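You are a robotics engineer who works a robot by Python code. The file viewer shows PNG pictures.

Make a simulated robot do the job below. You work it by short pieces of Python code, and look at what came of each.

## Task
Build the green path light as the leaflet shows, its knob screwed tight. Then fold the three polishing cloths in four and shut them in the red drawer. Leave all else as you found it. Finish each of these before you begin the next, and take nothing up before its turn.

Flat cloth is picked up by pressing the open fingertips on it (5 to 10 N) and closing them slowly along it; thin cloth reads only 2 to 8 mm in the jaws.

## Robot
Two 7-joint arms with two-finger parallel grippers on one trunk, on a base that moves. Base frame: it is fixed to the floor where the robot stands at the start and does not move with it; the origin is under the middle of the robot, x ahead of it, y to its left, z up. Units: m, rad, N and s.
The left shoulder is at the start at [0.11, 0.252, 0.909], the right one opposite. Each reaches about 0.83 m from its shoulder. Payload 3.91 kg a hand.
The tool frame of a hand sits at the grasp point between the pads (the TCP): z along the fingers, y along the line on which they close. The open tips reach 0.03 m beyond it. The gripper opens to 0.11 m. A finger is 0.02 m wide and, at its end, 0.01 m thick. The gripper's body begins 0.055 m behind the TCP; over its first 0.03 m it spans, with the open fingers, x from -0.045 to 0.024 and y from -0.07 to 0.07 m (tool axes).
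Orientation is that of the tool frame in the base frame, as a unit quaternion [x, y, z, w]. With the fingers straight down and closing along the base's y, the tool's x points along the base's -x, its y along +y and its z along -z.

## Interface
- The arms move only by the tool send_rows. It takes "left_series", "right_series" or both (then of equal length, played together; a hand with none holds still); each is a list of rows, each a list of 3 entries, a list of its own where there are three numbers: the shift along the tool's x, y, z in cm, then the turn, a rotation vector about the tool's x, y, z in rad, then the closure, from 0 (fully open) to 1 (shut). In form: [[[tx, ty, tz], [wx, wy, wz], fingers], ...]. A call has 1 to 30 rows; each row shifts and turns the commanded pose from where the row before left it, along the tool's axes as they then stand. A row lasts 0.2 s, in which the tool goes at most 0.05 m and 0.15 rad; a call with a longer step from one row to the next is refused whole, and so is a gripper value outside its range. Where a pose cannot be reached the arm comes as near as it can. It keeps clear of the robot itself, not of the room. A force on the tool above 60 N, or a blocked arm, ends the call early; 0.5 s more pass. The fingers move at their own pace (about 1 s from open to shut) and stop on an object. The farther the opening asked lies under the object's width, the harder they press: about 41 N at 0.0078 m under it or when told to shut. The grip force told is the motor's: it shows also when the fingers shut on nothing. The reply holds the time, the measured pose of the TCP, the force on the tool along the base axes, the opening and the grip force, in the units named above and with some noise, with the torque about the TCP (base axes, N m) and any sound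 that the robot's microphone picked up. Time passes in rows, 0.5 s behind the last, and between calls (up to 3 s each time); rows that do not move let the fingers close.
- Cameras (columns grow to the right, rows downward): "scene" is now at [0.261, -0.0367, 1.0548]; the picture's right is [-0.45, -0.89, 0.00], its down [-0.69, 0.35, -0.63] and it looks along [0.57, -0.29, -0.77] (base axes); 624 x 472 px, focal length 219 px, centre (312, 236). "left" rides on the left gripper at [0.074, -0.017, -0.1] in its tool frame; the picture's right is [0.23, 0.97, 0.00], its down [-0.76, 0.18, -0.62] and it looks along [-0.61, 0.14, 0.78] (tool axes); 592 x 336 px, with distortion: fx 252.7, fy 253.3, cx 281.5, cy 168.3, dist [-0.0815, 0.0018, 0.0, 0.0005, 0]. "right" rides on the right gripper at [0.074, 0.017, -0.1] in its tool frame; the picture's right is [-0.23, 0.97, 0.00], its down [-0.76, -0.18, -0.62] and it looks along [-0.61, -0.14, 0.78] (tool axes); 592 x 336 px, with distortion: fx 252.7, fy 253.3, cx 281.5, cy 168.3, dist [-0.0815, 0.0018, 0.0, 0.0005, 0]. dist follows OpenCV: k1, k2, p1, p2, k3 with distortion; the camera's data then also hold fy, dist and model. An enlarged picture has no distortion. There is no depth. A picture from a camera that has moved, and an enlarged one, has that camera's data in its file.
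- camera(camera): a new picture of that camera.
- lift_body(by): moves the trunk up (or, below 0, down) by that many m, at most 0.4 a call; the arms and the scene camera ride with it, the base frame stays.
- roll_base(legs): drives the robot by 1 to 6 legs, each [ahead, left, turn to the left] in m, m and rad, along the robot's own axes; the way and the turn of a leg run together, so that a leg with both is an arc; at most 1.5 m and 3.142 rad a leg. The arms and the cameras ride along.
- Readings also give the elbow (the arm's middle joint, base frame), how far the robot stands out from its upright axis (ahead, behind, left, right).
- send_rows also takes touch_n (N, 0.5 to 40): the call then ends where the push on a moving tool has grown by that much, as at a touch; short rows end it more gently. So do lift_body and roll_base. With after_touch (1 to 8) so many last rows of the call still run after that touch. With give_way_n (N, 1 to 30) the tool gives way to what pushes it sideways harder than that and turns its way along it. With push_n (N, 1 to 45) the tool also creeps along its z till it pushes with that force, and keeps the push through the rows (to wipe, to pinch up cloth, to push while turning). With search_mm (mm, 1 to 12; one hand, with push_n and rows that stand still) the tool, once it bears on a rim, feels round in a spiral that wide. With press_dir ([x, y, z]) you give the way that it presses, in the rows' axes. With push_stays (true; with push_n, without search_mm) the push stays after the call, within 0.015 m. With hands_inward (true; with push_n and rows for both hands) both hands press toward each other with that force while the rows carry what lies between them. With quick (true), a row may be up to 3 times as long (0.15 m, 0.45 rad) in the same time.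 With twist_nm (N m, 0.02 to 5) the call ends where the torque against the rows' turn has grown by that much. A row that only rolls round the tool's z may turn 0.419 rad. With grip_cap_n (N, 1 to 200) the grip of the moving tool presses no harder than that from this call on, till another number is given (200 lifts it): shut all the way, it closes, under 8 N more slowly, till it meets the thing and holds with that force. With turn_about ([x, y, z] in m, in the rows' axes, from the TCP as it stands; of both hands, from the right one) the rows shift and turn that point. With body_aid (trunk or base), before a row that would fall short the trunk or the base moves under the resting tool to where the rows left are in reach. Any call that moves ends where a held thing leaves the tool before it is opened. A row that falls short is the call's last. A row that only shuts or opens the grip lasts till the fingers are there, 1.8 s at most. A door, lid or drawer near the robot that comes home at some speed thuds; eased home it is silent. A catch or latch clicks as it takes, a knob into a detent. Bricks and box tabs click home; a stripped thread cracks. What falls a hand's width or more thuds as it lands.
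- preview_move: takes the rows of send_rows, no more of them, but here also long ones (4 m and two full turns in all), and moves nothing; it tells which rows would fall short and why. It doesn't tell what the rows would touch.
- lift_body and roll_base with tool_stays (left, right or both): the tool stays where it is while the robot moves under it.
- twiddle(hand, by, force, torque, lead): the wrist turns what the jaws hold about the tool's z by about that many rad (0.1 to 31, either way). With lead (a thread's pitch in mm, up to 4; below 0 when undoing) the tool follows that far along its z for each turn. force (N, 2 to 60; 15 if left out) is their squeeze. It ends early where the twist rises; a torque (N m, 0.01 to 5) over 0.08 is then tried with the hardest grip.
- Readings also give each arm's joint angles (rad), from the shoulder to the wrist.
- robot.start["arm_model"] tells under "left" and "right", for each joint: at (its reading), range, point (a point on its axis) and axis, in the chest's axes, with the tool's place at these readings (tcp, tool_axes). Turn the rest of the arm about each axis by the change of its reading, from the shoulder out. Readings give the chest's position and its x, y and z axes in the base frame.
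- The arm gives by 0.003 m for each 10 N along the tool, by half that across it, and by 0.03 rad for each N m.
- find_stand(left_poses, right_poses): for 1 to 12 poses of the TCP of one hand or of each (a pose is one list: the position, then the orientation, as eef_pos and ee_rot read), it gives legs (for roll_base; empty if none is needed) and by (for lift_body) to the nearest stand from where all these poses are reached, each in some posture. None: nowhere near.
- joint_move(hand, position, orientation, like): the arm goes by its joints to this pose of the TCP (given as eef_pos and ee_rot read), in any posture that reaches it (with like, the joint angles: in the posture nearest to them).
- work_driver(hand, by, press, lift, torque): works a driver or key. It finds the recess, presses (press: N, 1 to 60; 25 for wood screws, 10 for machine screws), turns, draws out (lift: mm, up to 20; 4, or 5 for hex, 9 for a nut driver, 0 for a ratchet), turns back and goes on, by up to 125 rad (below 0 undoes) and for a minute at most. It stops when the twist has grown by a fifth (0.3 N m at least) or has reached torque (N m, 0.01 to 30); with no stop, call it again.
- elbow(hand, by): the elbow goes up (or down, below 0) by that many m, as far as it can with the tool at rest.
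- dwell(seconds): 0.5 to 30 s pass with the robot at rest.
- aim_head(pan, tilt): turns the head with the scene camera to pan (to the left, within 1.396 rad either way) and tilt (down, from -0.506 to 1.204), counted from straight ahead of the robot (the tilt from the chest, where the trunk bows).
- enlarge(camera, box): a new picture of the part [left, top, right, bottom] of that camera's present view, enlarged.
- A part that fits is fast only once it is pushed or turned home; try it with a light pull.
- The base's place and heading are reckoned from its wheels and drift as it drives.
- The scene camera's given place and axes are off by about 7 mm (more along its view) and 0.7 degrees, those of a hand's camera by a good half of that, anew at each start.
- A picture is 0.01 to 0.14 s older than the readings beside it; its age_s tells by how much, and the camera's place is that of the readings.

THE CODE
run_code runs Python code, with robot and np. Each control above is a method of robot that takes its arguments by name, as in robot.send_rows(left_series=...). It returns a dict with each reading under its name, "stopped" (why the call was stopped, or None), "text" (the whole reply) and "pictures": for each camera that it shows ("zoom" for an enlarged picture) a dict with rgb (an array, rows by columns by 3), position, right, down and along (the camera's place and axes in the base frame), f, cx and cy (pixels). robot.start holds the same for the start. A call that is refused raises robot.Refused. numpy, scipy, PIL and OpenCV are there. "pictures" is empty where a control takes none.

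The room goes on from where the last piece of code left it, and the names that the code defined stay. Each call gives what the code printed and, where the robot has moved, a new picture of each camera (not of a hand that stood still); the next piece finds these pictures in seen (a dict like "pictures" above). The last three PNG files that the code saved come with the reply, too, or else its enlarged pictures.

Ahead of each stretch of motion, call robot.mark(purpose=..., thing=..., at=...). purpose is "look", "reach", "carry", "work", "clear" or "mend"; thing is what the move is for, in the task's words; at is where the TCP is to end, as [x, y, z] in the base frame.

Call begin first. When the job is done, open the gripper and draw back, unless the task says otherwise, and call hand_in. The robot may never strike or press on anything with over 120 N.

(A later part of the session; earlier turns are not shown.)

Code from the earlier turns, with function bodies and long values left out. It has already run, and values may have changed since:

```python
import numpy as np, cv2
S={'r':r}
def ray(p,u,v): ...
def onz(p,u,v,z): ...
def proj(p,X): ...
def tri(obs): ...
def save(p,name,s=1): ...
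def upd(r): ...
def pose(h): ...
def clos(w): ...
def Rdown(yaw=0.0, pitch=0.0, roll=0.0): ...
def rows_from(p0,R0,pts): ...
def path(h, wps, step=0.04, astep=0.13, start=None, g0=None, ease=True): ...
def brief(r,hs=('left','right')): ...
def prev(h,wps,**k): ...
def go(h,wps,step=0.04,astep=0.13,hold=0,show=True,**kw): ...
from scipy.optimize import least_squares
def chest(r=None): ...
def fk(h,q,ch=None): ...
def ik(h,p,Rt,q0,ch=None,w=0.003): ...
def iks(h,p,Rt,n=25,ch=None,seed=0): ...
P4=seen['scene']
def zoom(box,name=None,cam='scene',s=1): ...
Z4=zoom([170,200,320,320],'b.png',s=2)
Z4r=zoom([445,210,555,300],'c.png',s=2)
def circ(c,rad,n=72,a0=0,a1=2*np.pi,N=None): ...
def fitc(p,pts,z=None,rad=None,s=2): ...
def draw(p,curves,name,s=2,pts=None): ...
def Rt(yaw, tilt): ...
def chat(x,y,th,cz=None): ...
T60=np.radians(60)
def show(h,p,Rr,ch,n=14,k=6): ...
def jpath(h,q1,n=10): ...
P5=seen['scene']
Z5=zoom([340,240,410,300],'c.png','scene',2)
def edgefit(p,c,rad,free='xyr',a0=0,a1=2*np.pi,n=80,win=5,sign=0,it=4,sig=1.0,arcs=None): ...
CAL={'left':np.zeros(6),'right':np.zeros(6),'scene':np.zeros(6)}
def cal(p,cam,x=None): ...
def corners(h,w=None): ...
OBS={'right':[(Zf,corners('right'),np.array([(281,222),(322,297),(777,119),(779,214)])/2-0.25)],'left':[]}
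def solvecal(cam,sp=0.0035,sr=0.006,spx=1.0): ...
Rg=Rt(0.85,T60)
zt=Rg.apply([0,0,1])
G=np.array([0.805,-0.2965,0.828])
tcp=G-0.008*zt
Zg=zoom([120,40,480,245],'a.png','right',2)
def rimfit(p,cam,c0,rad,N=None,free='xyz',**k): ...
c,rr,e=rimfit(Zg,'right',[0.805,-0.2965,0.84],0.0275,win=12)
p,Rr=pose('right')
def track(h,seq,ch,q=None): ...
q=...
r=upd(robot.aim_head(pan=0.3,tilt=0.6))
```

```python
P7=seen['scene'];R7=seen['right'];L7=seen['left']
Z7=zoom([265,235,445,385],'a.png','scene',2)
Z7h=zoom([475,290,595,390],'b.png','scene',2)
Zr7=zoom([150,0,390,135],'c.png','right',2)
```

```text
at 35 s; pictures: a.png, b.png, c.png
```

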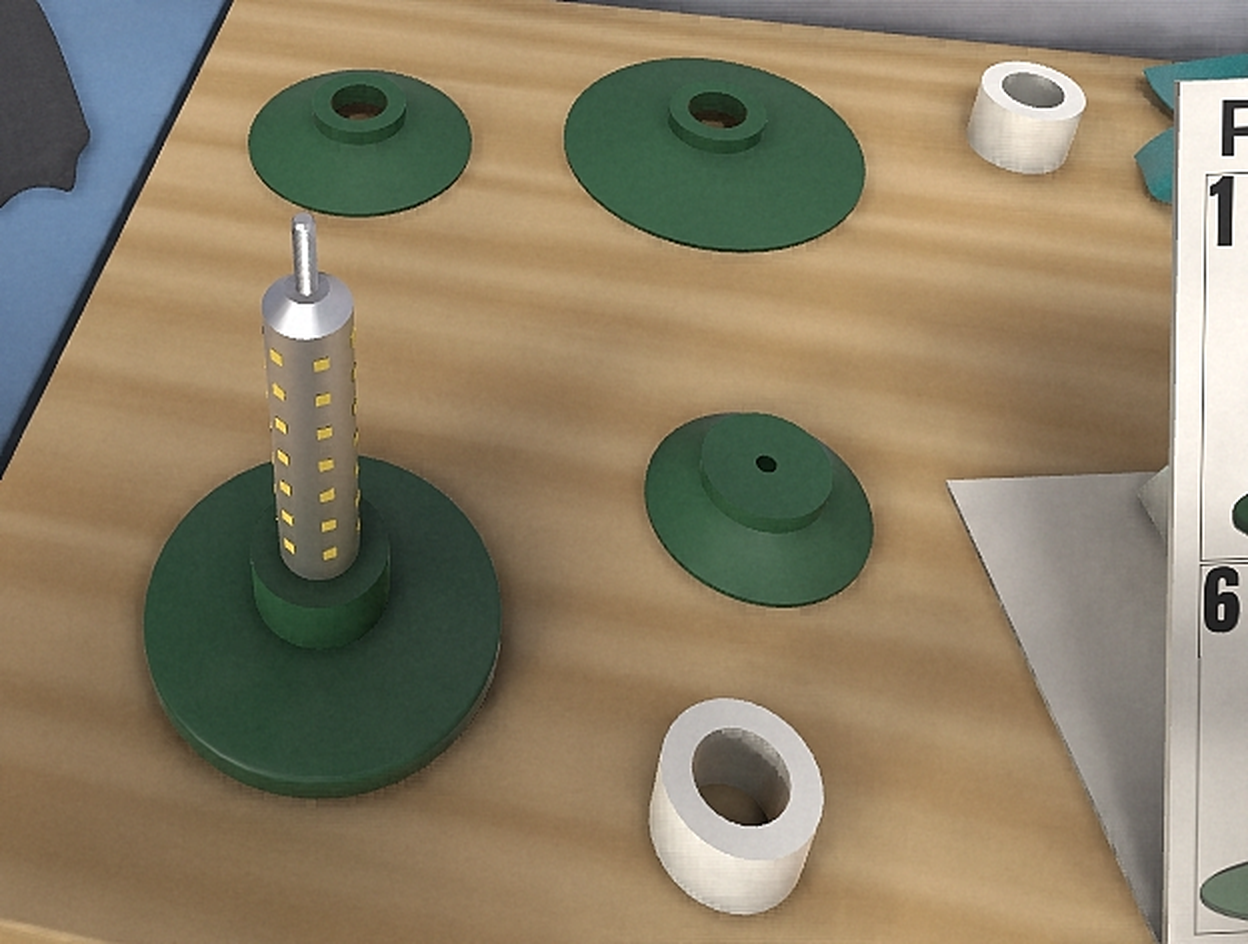

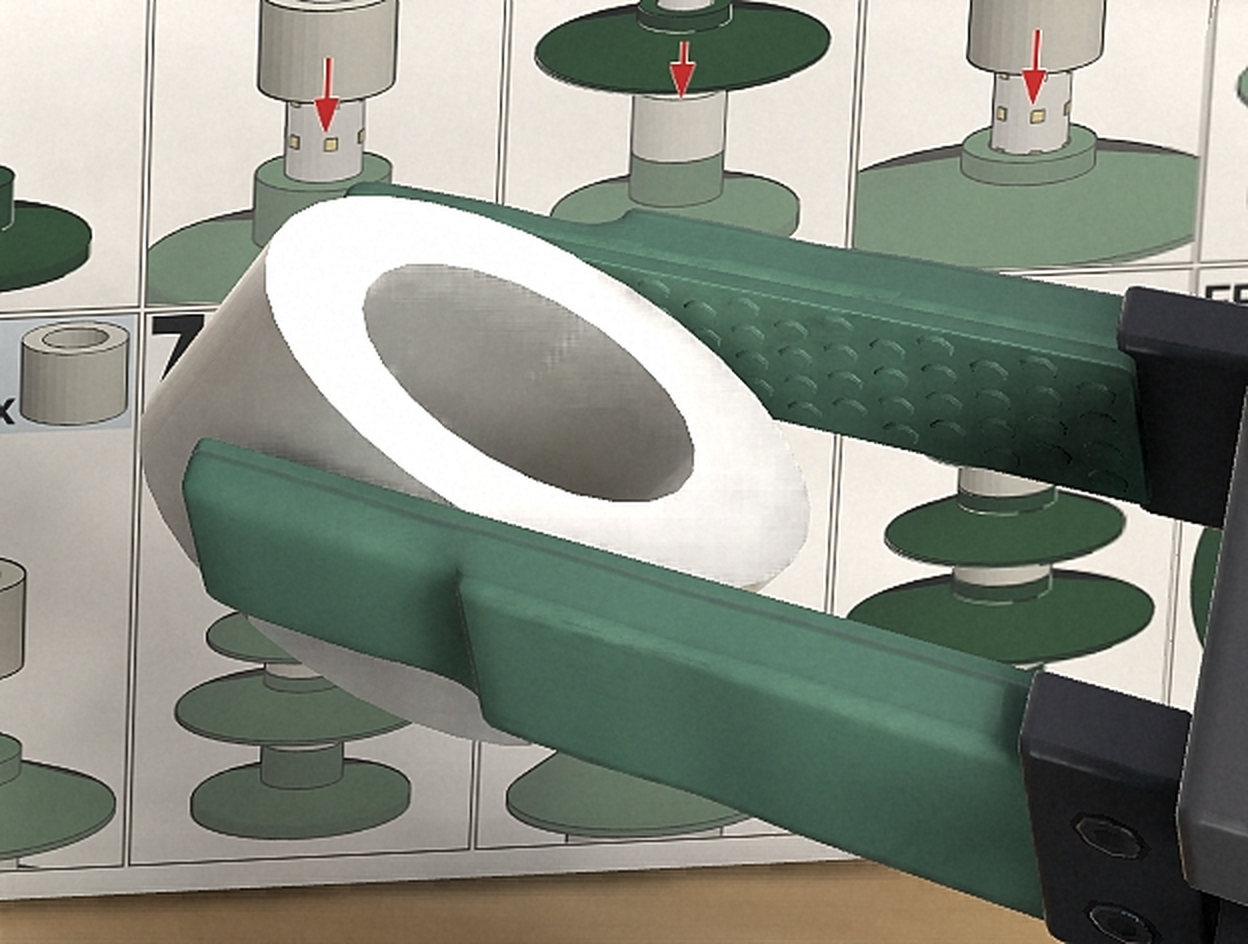

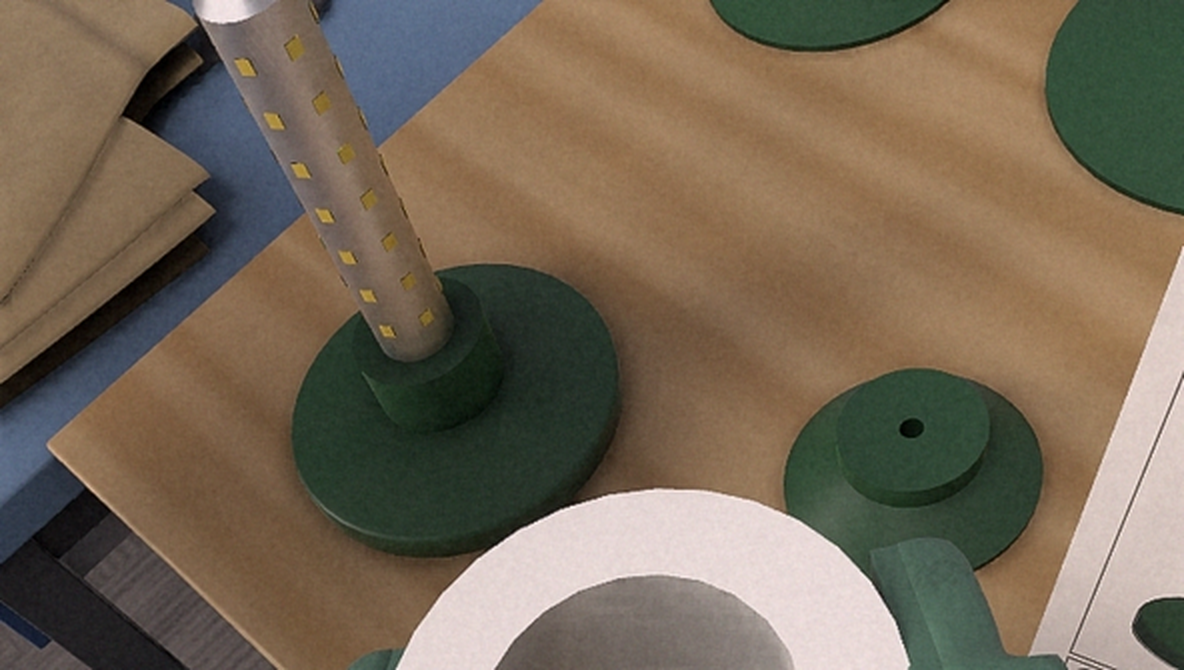

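```python
SLT=np.array([0.010,-0.0004,0.0037])
p,Rr=pose('right'); Xh=p+Rr.apply(SLT)
c,rr,_=fitc(Z7h,[(363,300),(410,264),(520,290),(640,370),(694,460),(640,501),(520,475),(410,390)],rad=0.01675); a=edgefit(Z7h,c,0.01675,free='xyz'); print(a,Xh); 
PC=[(Z7h,a[0],Xh,[1,1,1])]
c,rr,_=fitc(Z7,[(661,760),(690,710),(730,699),(790,730),(824,795),(800,846),(750,859),(685,820)],rad=0.0275); a=edgefit(Z7,c,0.0275,free='xyz'); print(a); PC.append((Z7,a[0],np.array([0,0,0.839]),[0,0,0.7])); s1=a[0]
c,rr,_=fitc(Z7,[(980,80),(1000,64),(1030,62),(1070,78),(1086,102),(1060,120),(1020,116),(990,100)],rad=0.0275); a=edgefit(Z7,c,0.0275,free='xyz',win=3); print(a); PC.append((Z7,a[0],np.array([0,0,0.839]),[0,0,0.3])); s3=a[0]
a=edgefit(Z5,[0.8061,-0.3189,0.835],0.0275,free='xyz',win=6); print(a); PC.append((Z5,a[0],np.array([0.805,-0.2955,0.839]),[1,1,1]))
a=edgefit(Z4r,[0.8177,-0.3268,0.84],0.0275,free='xyz',win=6); print(a); PC.append((Z4r,a[0],np.array([0.805,-0.2955,0.839]),[.4,.4,.4]))
cap=onz(cal(Zr7,'right'),911/2-.25,428/2-.25,0.828); print('cap by hand cam',cap)
def corr(p,X,x):
    B=np.stack([p['right'],p['down'],p['along']],1); q=cal(p,'scene',x); B2=np.stack([q['right'],q['down'],q['along']],1)
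    return q['position']+B2@(B.T@(X-p['position']))
def f(x):
    o=[]
    for p_,Xc,Xt,w in PC:
        e=(corr(p_,Xc,x)-Xt)*np.array(w); 
        if w[0]>0:
            d=Xc-p_['position']; d/=np.linalg.norm(d); e=e-0.6*d*(e@d)
        o.append(e/0.002)
    o1,d1=ray(cal(Z7,'scene',x),766/2-.25,464/2-.25); o2,d2=ray(cal(Zr7,'right'),911/2-.25,428/2-.25)
    n=np.cross(d1,d2); n/=np.linalg.norm(n); o.append([(o1-o2)@n/0.002])
    return np.r_[np.concatenate(o),x[:3]/0.007,x[3:]/0.012]
s=least_squares(f,np.zeros(6),x_scale=0.003); print(s.x,s.fun.round(1)); CAL['scene']=s.x
print('s1',corr(Z7,s1,s.x),'s3',corr(Z7,s3,s.x))
A=cal(Z7,'scene');B=cal(Zr7,'right')
print('cap',tri([(A,766/2-.25,464/2-.25),(B,911/2-.25,428/2-.25)]))
for z in (0.812,0.815): print('base top',fitc(A,[(145,615),(165,535),(230,475),(420,478),(480,540),(500,610)],z),fitc(B,[(293,430),(320,355),(500,264),(570,287),(612,340)],z))
print('base bot',fitc(A,[(190,745),(250,785),(320,797),(400,778),(460,735)],0.80),fitc(B,[(350,536),(420,557),(480,550),(590,480),(614,430)],0.80))
```

```text
(array([0.4711, 0.1466, 1.1025]), 0.01675, 0.2547512857643689) [0.4832 0.156  1.0864]
(array([0.5197, 0.2915, 0.8567]), 0.0275, 0.2197815383737488)
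(array([0.9577, 0.1602, 0.8627]), 0.0275, 0.2232280486376835)
(array([ 0.7838, -0.3049,  0.8589]), 0.0275, 0.2948707580396069)
(array([ 0.7856, -0.3086,  0.8657]), 0.0275, 0.2727157123153762)
cap by hand cam [0.6724 0.309  0.828 ]
[-0.0001  0.0049  0.0173 -0.0007 -0.0193  0.0026] [ 0.2  0.3 -0.4  0.   0.   0.7  0.   0.   0.7 -1.3 -0.   0.5 -0.5  0.5  0.4  0.3 -0.   0.7  2.5 -0.1 -1.6  0.2]
s1 [0.5292 0.3049 0.841 ] s3 [0.969  0.18   0.8434]
cap (array([0.6689, 0.3054, 0.8345]), [0.0003, 0.0003])
base top (array([0.5663, 0.473 , 0.812 ]), np.float64(0.07285882897105923), np.float64(0.0007352067812824328)) (array([0.5639, 0.4758, 0.812 ]), np.float64(0.07320784944768306), np.float64(0.00026697403994982747))
base top (array([0.5645, 0.4724, 0.815 ]), np.float64(0.0724401784386847), np.float64(0.0007309822457697891)) (array([0.5631, 0.4729, 0.815 ]), np.float64(0.07262523768111119), np.float64(0.0002648493741083788))
base bot (array([0.5677, 0.4727, 0.8   ]), np.float64(0.07469536323459097), np.float64(0.00018221656523585388)) (array([0.5635, 0.4756, 0.8   ]), np.float64(0.07287039404994675), np.float64(0.000480658227145006))
at 35 s; pictures: none, as the robot has not moved
```

```python
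ST=np.array([0.5645,0.474])
def onaxis(p,u,v,xy):
    o,d=ray(p,u,v); t=((np.array(xy)-o[:2])@d[:2])/(d[:2]@d[:2]); return o+t*d
print('tip',onaxis(A,303/2-.25,219/2-.25,ST),'stud foot',onaxis(A,307/2-.25,287/2-.25,ST))
C4=cal(Z4,'scene'); print('tip',onaxis(C4,233/2,161/2,ST),tri([(A,303/2-.25,219/2-.25),(C4,233/2-.25,161/2-.25)]))
for z in (0.975,0.98,0.985): print('shoulder',fitc(A,[(262,307),(275,331),(305,339),(335,331),(354,303),(340,279),(278,282)],z))
for z in (0.84,0.845): print('collar',fitc(A,[(251,555),(270,590),(320,607),(365,593),(389,550)],z),fitc(B,[(361,372),(400,389),(450,378),(485,345),(480,295),(450,274)],z))
print('large',fitc(A,[(565,140),(600,78),(690,58),(790,85),(865,168),(820,234),(740,251),(620,213)],0.801))
print('medium',fitc(A,[(248,143),(280,92),(365,69),(440,94),(472,145),(430,200),(360,216),(280,192)],0.801))
for z in (0.83,0.834): print('hubs',fitc(A,[(687,109),(700,95),(718,92),(738,98),(747,112),(735,125),(715,127),(695,120)],z),fitc(A,[(331,102),(342,89),(360,85),(380,90),(388,102),(378,115),(358,119),(340,114)],z))
draw(A,[circ([*ST,z],r_) for z,r_ in [(0.80,0.073),(0.814,0.073),(0.814,0.0275),(0.842,0.0275),(0.98,0.0155),(0.99,0.008),(1.02,0.004)]],'a.png')
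draw(B,[circ([*ST,z],r_) for z,r_ in [(0.80,0.073),(0.814,0.073),(0.814,0.0275),(0.842,0.0275),(0.98,0.0155),(0.99,0.008),(1.02,0.004)]],'b.png')
```

```text
tip [0.565  0.4726 1.0245] stud foot [0.5652 0.4723 0.9934]
tip [0.5646 0.4739 1.0195] (array([0.5659, 0.4737, 1.021 ]), [0.0019, 0.0019])
shoulder (array([0.5741, 0.4757, 0.975 ]), np.float64(0.016012883130748452), np.float64(0.00031910832693554094))
shoulder (array([0.5697, 0.474 , 0.98  ]), np.float64(0.015789923161916578), np.float64(0.0003146651306634608))
shoulder (array([0.5653, 0.4722, 0.985 ]), np.float64(0.01556696319305864), np.float64(0.0003102219343913294))
collar (array([0.5721, 0.4744, 0.84  ]), np.float64(0.028056296595475046), np.float64(0.00020715146164216821)) (array([0.5678, 0.4856, 0.84  ]), np.float64(0.029977460716104937), np.float64(0.0007518859111151819))
collar (array([0.5689, 0.4731, 0.845 ]), np.float64(0.027772382142255893), np.float64(0.00020505520158290935)) (array([0.5664, 0.4801, 0.845 ]), np.float64(0.029547939655619086), np.float64(0.0007411127893697212))
large (array([0.9177, 0.3496, 0.801 ]), np.float64(0.0864621485134971), np.float64(0.0011099495817232278))
medium (array([0.8639, 0.5511, 0.801 ]), np.float64(0.06720272794119626), np.float64(0.001028392508013942))
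hubs (array([0.9158, 0.35  , 0.83  ]), np.float64(0.016801209055900726), np.float64(0.0007567434378583502)) (array([0.8622, 0.5503, 0.83  ]), np.float64(0.016322235137191284), np.float64(0.00027190474813151703))
hubs (array([0.9106, 0.35  , 0.834 ]), np.float64(0.016667891974648963), np.float64(0.0007507387017663827)) (array([0.8574, 0.5487, 0.834 ]), np.float64(0.016192718699374255), np.float64(0.000269747192250617))
at 35 s; pictures: a.png, b.png
```

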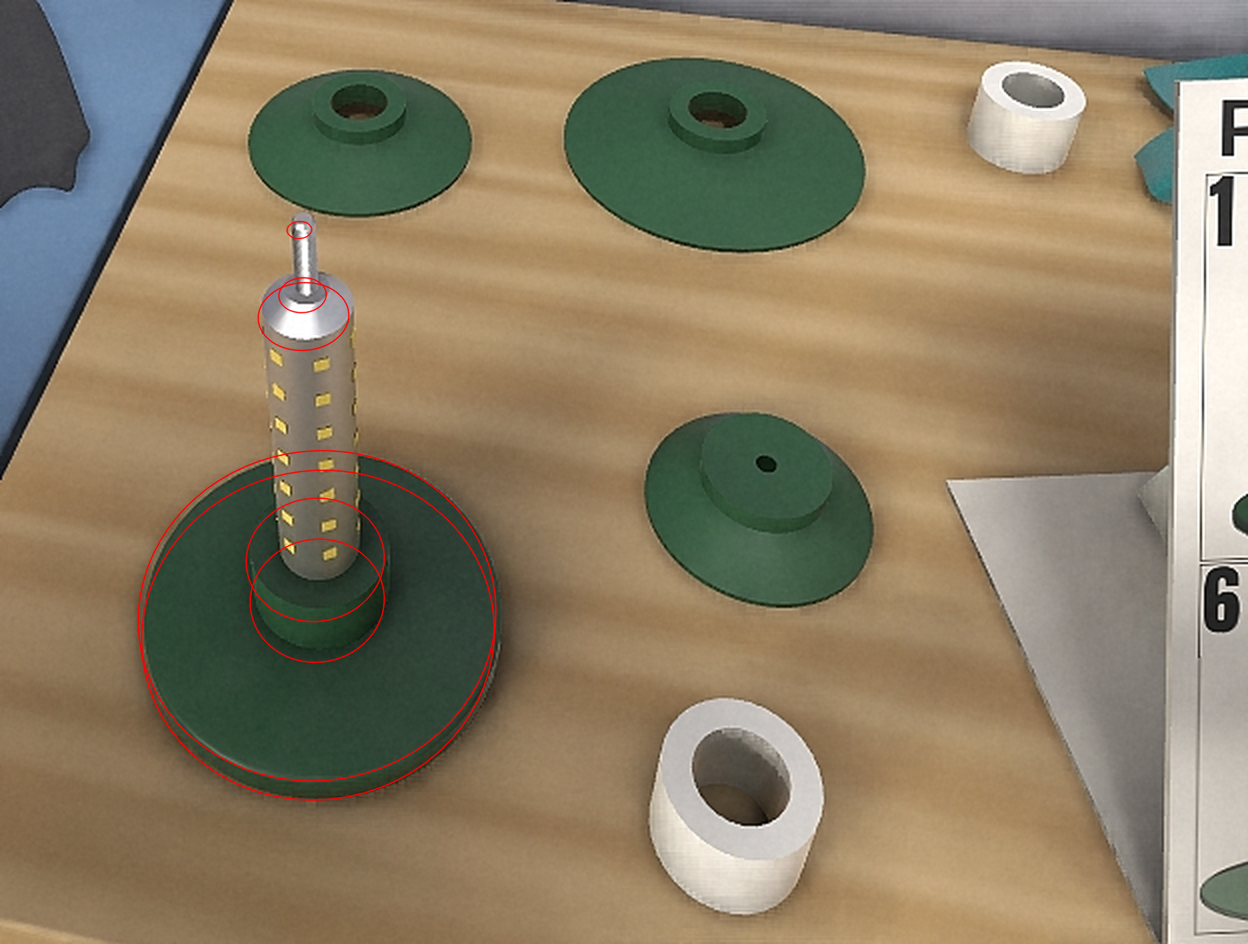

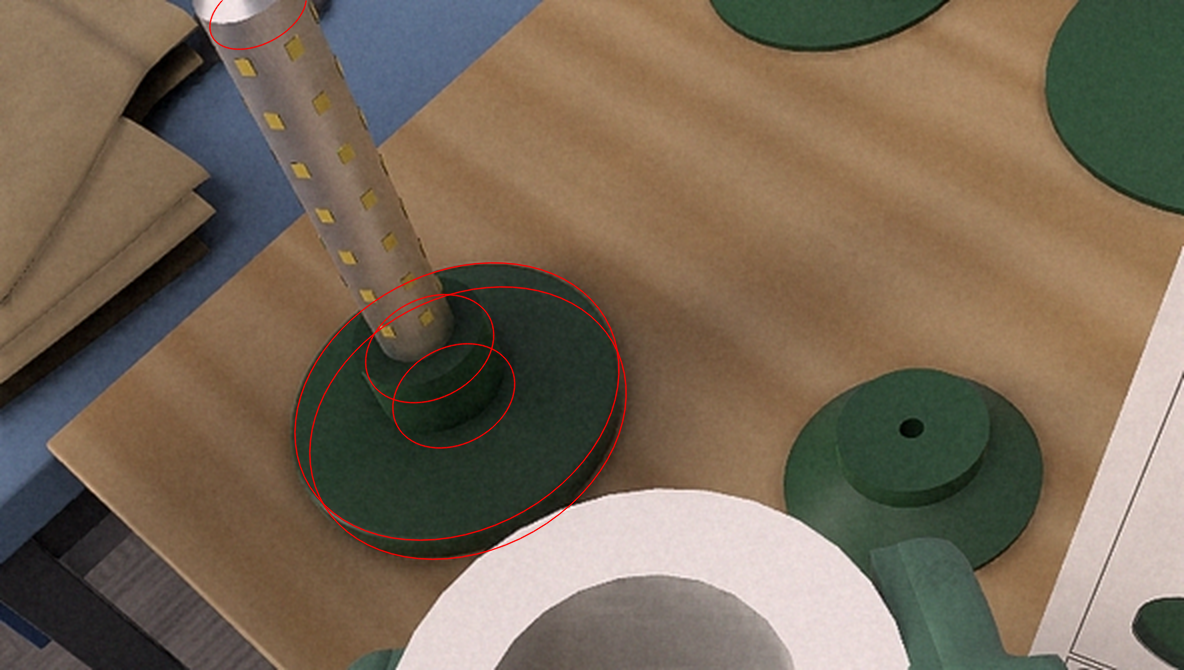

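```python
ST=np.array([0.5645,0.473])
Ri=Rt(1.0,T60)
def tcp_for(X,Rr,off): return np.array(X)-Rr.apply(off)
robot.mark(purpose="carry", thing="first white sleeve", at=tcp_for([*ST,0.891],Ri,SLT).tolist())
r=go('right',[(tcp_for([ST[0]-0.03,ST[1]-0.047,1.08],Ri,SLT),Ri)],step=0.04,hold=1)
Zr8=zoom([150,20,430,220],'a.png','right',2)
Z8=zoom([265,225,385,320],'b.png','scene',2)
```

```text
right p [0.5299 0.4185 1.0733] z [ 0.472  0.727 -0.499] y [ 0.839 -0.544  0.003] F [-0.1, -0.1, -0.5] T [-0.04, 0.01, -0.02] w 0.054 gf 16.9 el [0.421, -0.011, 1.071]
  >> right joints allow a turn about the tool's z of: [3.142, -5.061]
at 37 s; pictures: scene, right, a.png, b.png
```

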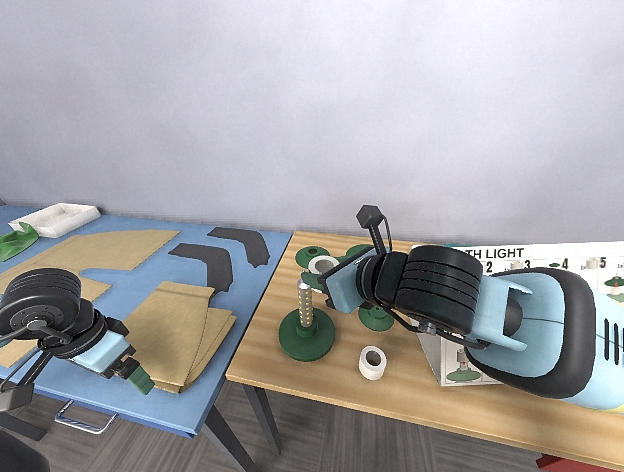

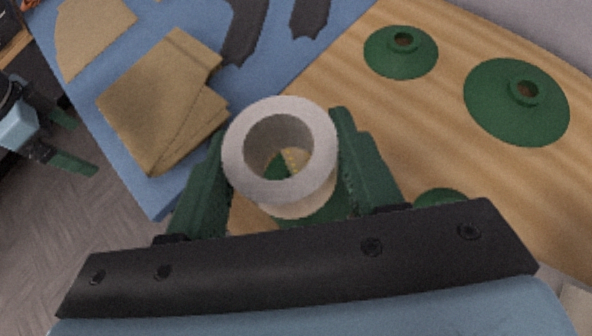

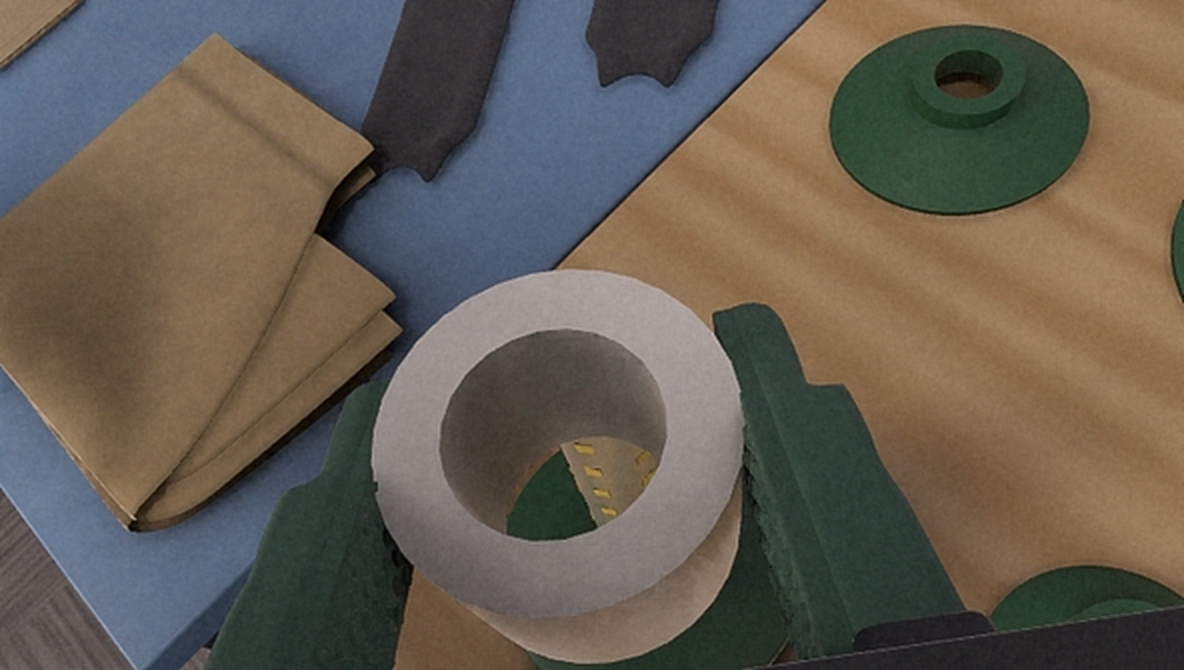

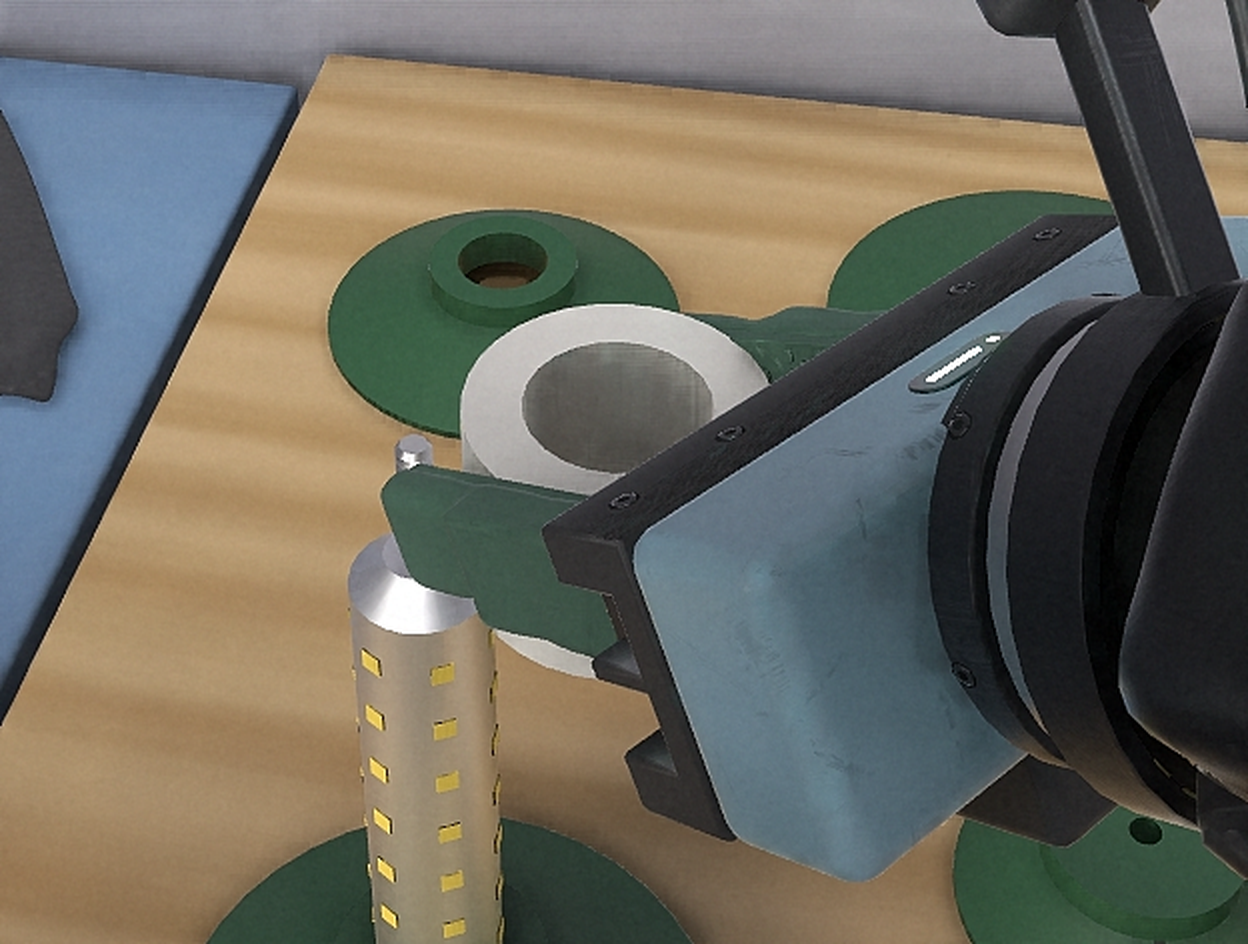

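```python
p,Rr=pose('right'); Xh=p+Rr.apply(SLT); A8=cal(Z8,'scene')
a=edgefit(A8,Xh,0.01675,free='xyz',win=12); print(a,Xh)
print(edgefit(A8,[*ST,0.986],0.0155,free='xyr',win=6))
r=go('right',[(tcp_for([*ST,1.075],Ri,SLT),Ri,None,0.02),(tcp_for([*ST,1.034],Ri,SLT),Ri,None,0.012)],hold=2)
Zr9=zoom([200,85,360,225],'a.png','right',2)
Z9=zoom([265,235,365,315],'b.png','scene',2)
```

```text
(array([0.5334, 0.4215, 1.0763]), 0.01675, 0.24779639903531983) [0.534  0.4256 1.0801]
(array([0.5644, 0.4724, 0.986 ]), np.float64(0.015438315644552341), 0.2839671593132725)
right p [0.5606 0.4662 1.0263] z [ 0.462  0.731 -0.502] y [ 0.845 -0.534 -0.001] F [0.0, 0.1, -0.4] T [-0.05, 0.03, -0.02] w 0.054 gf 16.5 el [0.423, 0.0309, 1.0509]
  >> right joints allow a turn about the tool's z of: [2.618, -4.887]
at 39 s; pictures: scene, right, a.png, b.png
```

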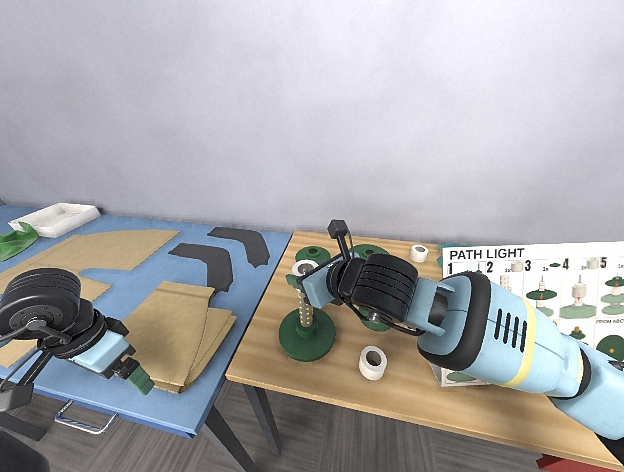

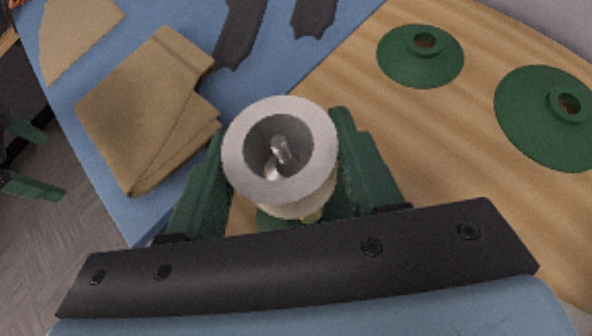

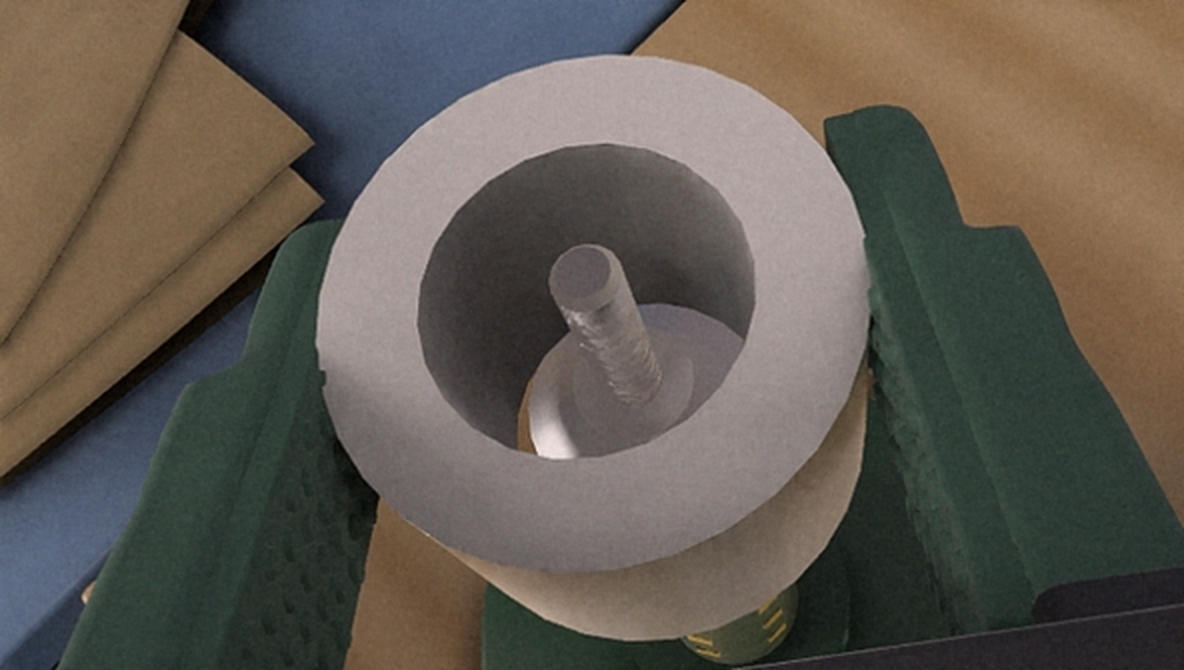

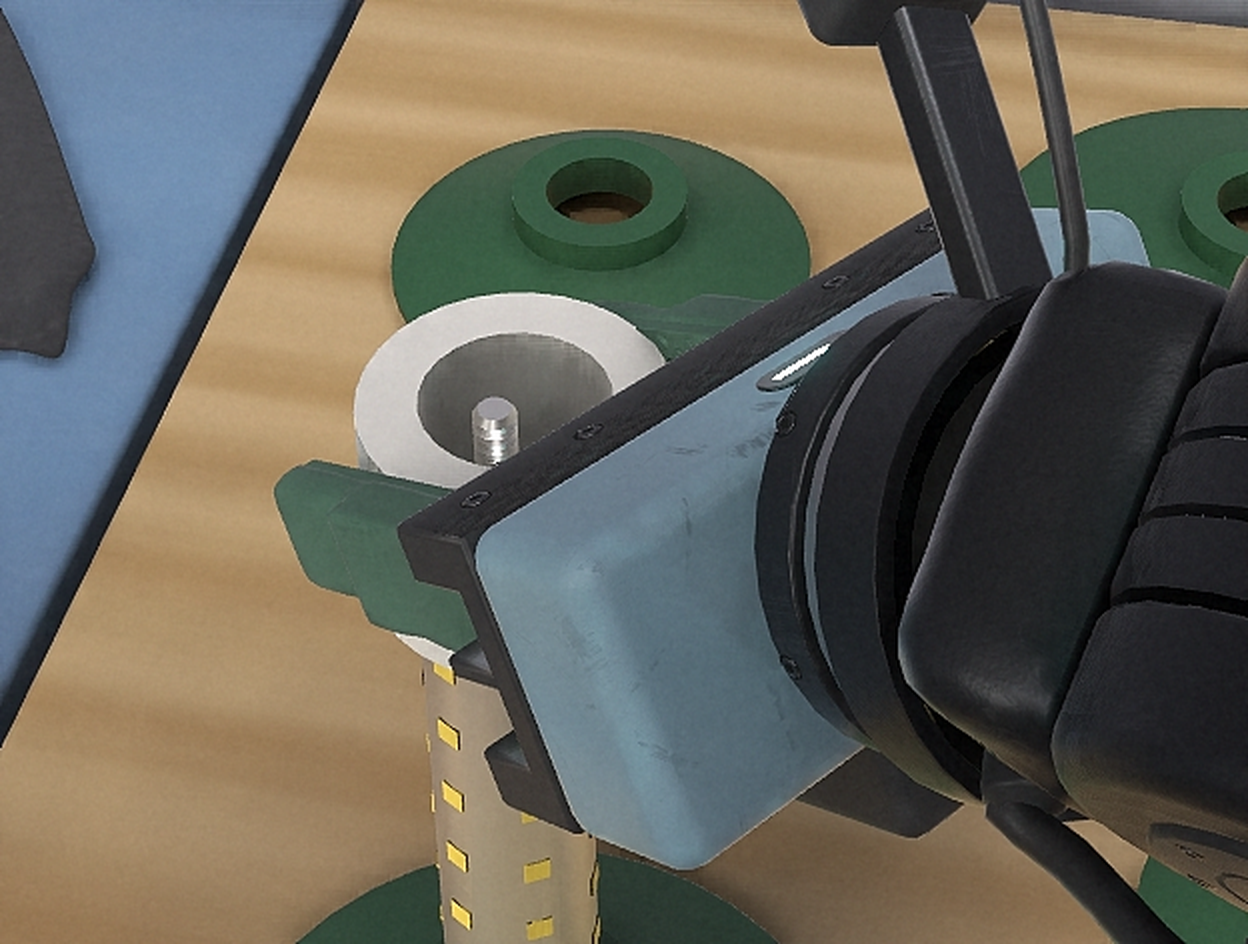

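```python
def shifted(p,d):
    q=dict(p); q['position']=np.array(p['position'])+d; return q
p,Rr=pose('right'); Xh=p+Rr.apply(SLT); A9=cal(Z9,'scene'); B9=cal(Zr9,'right')
a=edgefit(A9,Xh,0.01675,free='xyz',win=14,arcs=[(-1.2,2.6)]); a2=edgefit(A9,a[0],0.0275,free='xyz',win=6,arcs=[(-0.5,2.6)]); b=edgefit(B9,Xh,0.0275,free='xyz',win=8); print(a,a2,b,Xh)
tip=tri([(shifted(A9,Xh-(a[0]+a2[0])/2),494/2-.25,409/2-.25),(shifted(B9,Xh-b[0]),581/2-.25,273/2-.25)]); print(tip)
print(onz(shifted(B9,Xh-b[0]),581/2-.25,273/2-.25,1.024))
```

```text
(array([0.4996, 0.4485, 1.0939]), 0.01675, 1.5306434174125096) (array([0.495 , 0.4467, 1.098 ]), 0.0275, 0.9122789799130595) (array([0.5645, 0.4731, 1.0333]), 0.0275, 0.24885000457274312) [0.5647 0.4734 1.0331]
(array([0.566 , 0.4741, 1.0298]), [0.0024, 0.0024])
[0.5674 0.48   1.024 ]
at 39 s; pictures: none, as the robot has not moved
```

```python
c,rr,e=fitc(A9,[(417,400),(440,355),(515,333),(580,350),(611,385),(430,437),(470,461)],rad=0.01675); a=edgefit(A9,c,0.01675,free='xyz',win=3,arcs=[(-1.2,2.6)]); a2=edgefit(A9,a[0],0.0275,free='xyz',win=4,arcs=[(-0.3,2.4)]);print(c,a,a2)
tip=tri([(shifted(A9,Xh-(a[0]+a2[0])/2),494/2-.25,409/2-.25),(shifted(B9,Xh-b[0]),581/2-.25,273/2-.25)]); print(tip)
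print(tri([(A9,494/2-.25,409/2-.25),(B9,581/2-.25,273/2-.25)]))
```

```text
[0.5648 0.4688 1.0284] (array([0.5633, 0.468 , 1.0298]), 0.01675, 0.023509682204464023) (array([0.5619, 0.4673, 1.0312]), 0.0275, 0.21573702173756176)
(array([0.5669, 0.4782, 1.0273]), [0.0, 0.0])
(array([0.5663, 0.4756, 1.0252]), [0.0032, 0.0032])
at 39 s; pictures: none, as the robot has not moved
```

```python
ST=np.array([0.5669,0.478])
r=go('right',[(tcp_for([*ST,1.032],Ri,SLT),Ri,None,0.01),(tcp_for([*ST,0.975],Ri,SLT),Ri,None,0.005)],touch_n=4)
Zr10=zoom([170,40,390,225],'a.png','right',2)
```

```text
right p [0.5627 0.4711 0.9691] z [ 0.469  0.727 -0.502] y [ 0.84  -0.543 -0.001] F [0.1, 0.1, -0.5] T [-0.03, 0.03, 0.0] w 0.054 gf 16.1 el [0.409, 0.0351, 1.0151]
  >> right joints allow a turn about the tool's z of: [2.443, -4.712]
at 42 s; pictures: scene, right, a.png
```

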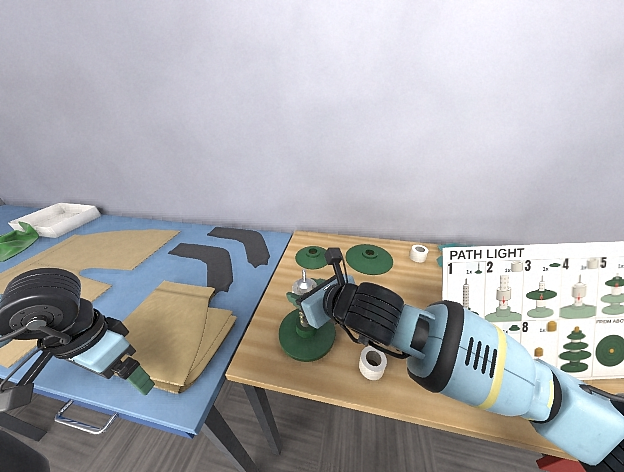

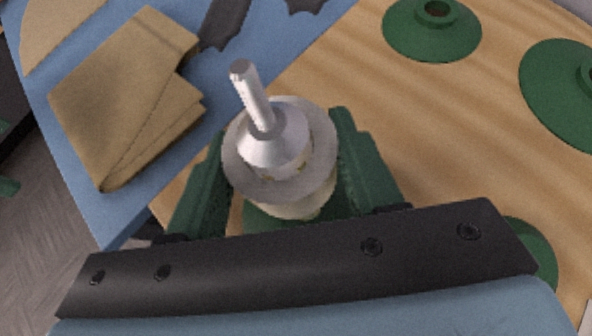

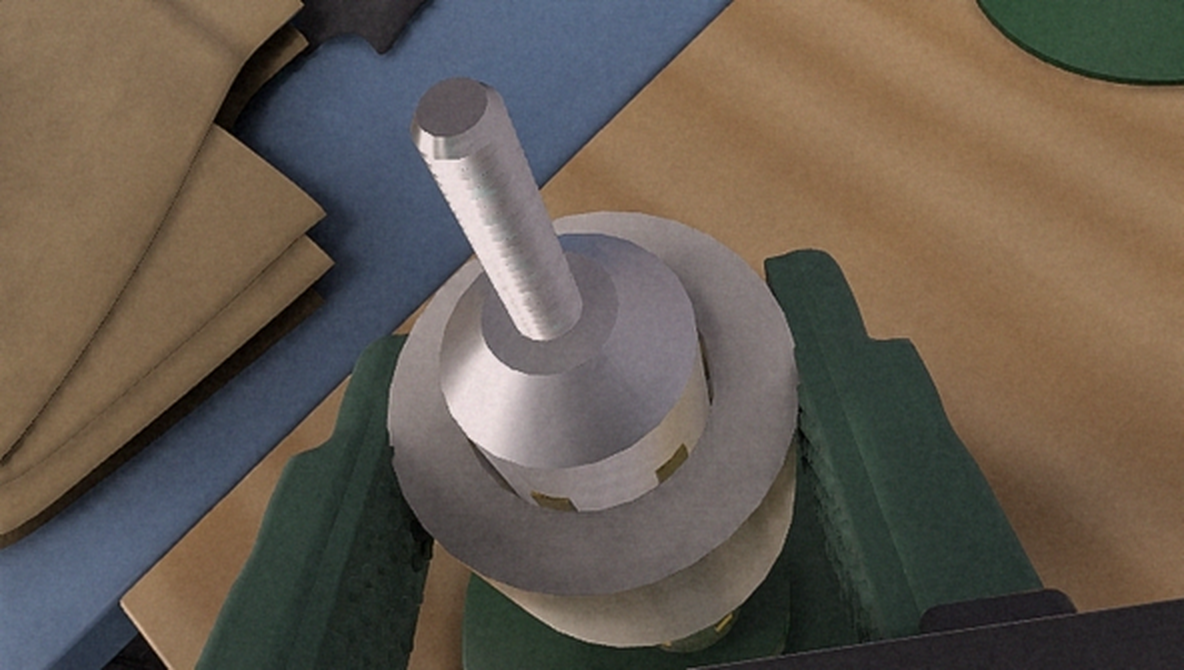

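```python
r=go('right',[(tcp_for([*ST,0.905],Ri,SLT),Ri,None,0.005),(tcp_for([*ST,0.884],Ri,SLT),Ri,None,0.002)],touch_n=3)
p,Rr=pose('right'); print('top',p+Rr.apply(SLT))
Z11=zoom([255,255,375,365],'b.png','scene',2)
```

```text
STOPPED: stopped in row 25 (right hand): the force on the tool changed by as much as was asked; the commanded pose now lies on the row's line, as far along as the tool got
right p [0.5631 0.4723 0.8835] z [ 0.47   0.726 -0.502] y [ 0.839 -0.545 -0.002] F [-0.1, 0.2, 0.2] T [-0.01, 0.03, -0.02] w 0.054 gf 16.5 el [0.386, 0.0379, 0.9751]
  >> right joints allow a turn about the tool's z of: [2.269, -4.189]
  >> stopped in row 25 (right hand): the force on the tool changed by as much as was asked; the commanded pose now lies on the row's line, as far along as the tool got
top [0.5673 0.4794 0.8903]
at 47 s; pictures: scene, right, b.png
```

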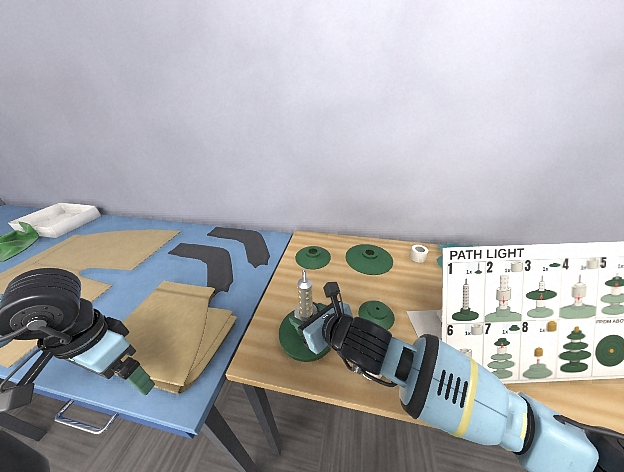

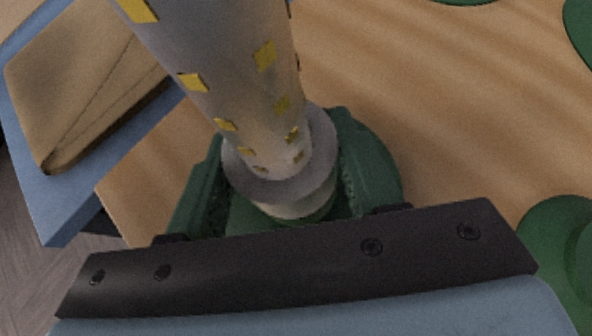

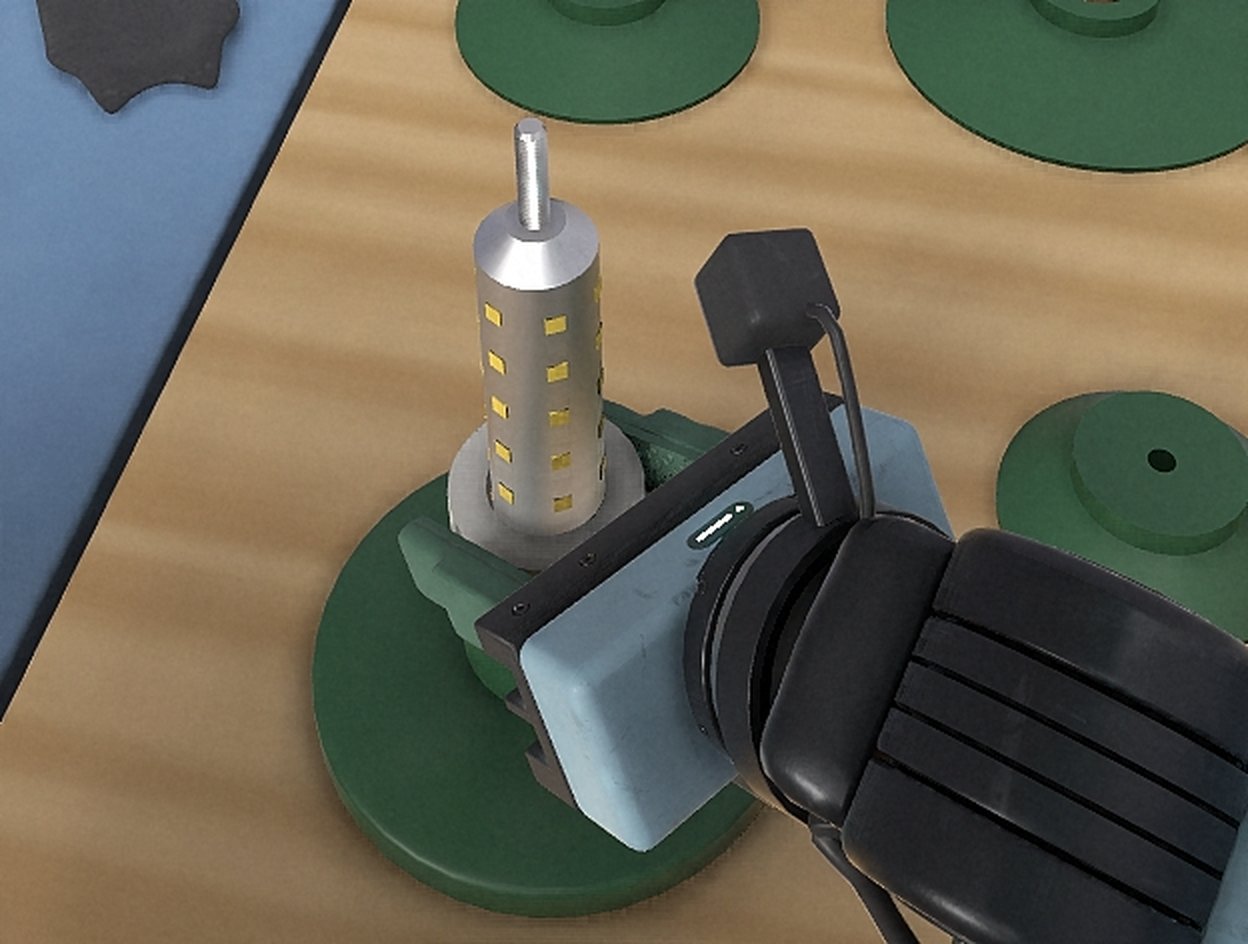

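```python
p,Rr=pose('right'); zt=Rr.apply([0,0,1])
robot.mark(purpose="clear", thing="first white sleeve", at=[0.40,0.0,1.0])
r=go('right',[(None,None,clos(0.08))],show=False)
r=go('right',[(p-0.07*zt,None,None,0.025),((0.46,0.28,0.98),None,None),((0.42,-0.02,1.0),Rt(0.8,np.radians(50)),None)],step=0.045)
P12=seen['scene']
c4,c5,c7=cal(P4,'scene'),cal(P5,'scene'),cal(P7,'scene')
LF=[tri([(c4,307.5,312.5),(c5,208,417),(c7,441.5,386.5)]),tri([(c4,303.4,201.7),(c5,152.5,276),(c7,442.5,247)]),tri([(c4,464.5,197),(c5,341,215.5)]),tri([(c4,459,307.5),(c5,367.5,320)])]
for l in LF: print(l)
print('desk FL',onz(c7,226,374.5,0.8),'BL',onz(c7,294,231,0.8),'FR',onz(c5,538,330,0.8),'BR',onz(c5,399,220,0.8),'bench corner',onz(c7,196,433,0.79),onz(c7,0,383,0.79))
```

```text
right p [0.4485 0.1716 0.9855] z [ 0.494  0.673 -0.55 ] y [ 0.803 -0.596 -0.007] F [0.0, 0.2, 0.1] T [-0.04, 0.01, -0.03] w 0.0798 gf 0.1 el [0.2261, -0.2371, 1.0941]
  >> right hand out of reach, approached as far as the arm can: row 10 (row 10: joint 4 at its end (1 is at the shoulder); short by 0.022 m and 0.017 rad)
  >> right joints allow a turn about the tool's z of: [3.491, -4.189]
(array([0.5323, 0.1581, 0.8005]), [0.001, 0.0016, 0.0021])
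(array([0.6744, 0.2113, 1.058 ]), [0.0008, 0.0026, 0.0024])
(array([ 0.7934, -0.1755,  1.0692]), [0.0013, 0.0013])
(array([ 0.6732, -0.2339,  0.8001]), [0.0009, 0.0009])
desk FL [0.4154 0.6136 0.8   ] BL [1.0111 0.6869 0.8   ] FR [ 0.5587 -0.6565  0.8   ] BR [ 1.1541 -0.5917  0.8   ] bench corner [0.3132 0.6099 0.79  ] [0.2485 1.096  0.79  ]
at 50 s; pictures: scene, right
```

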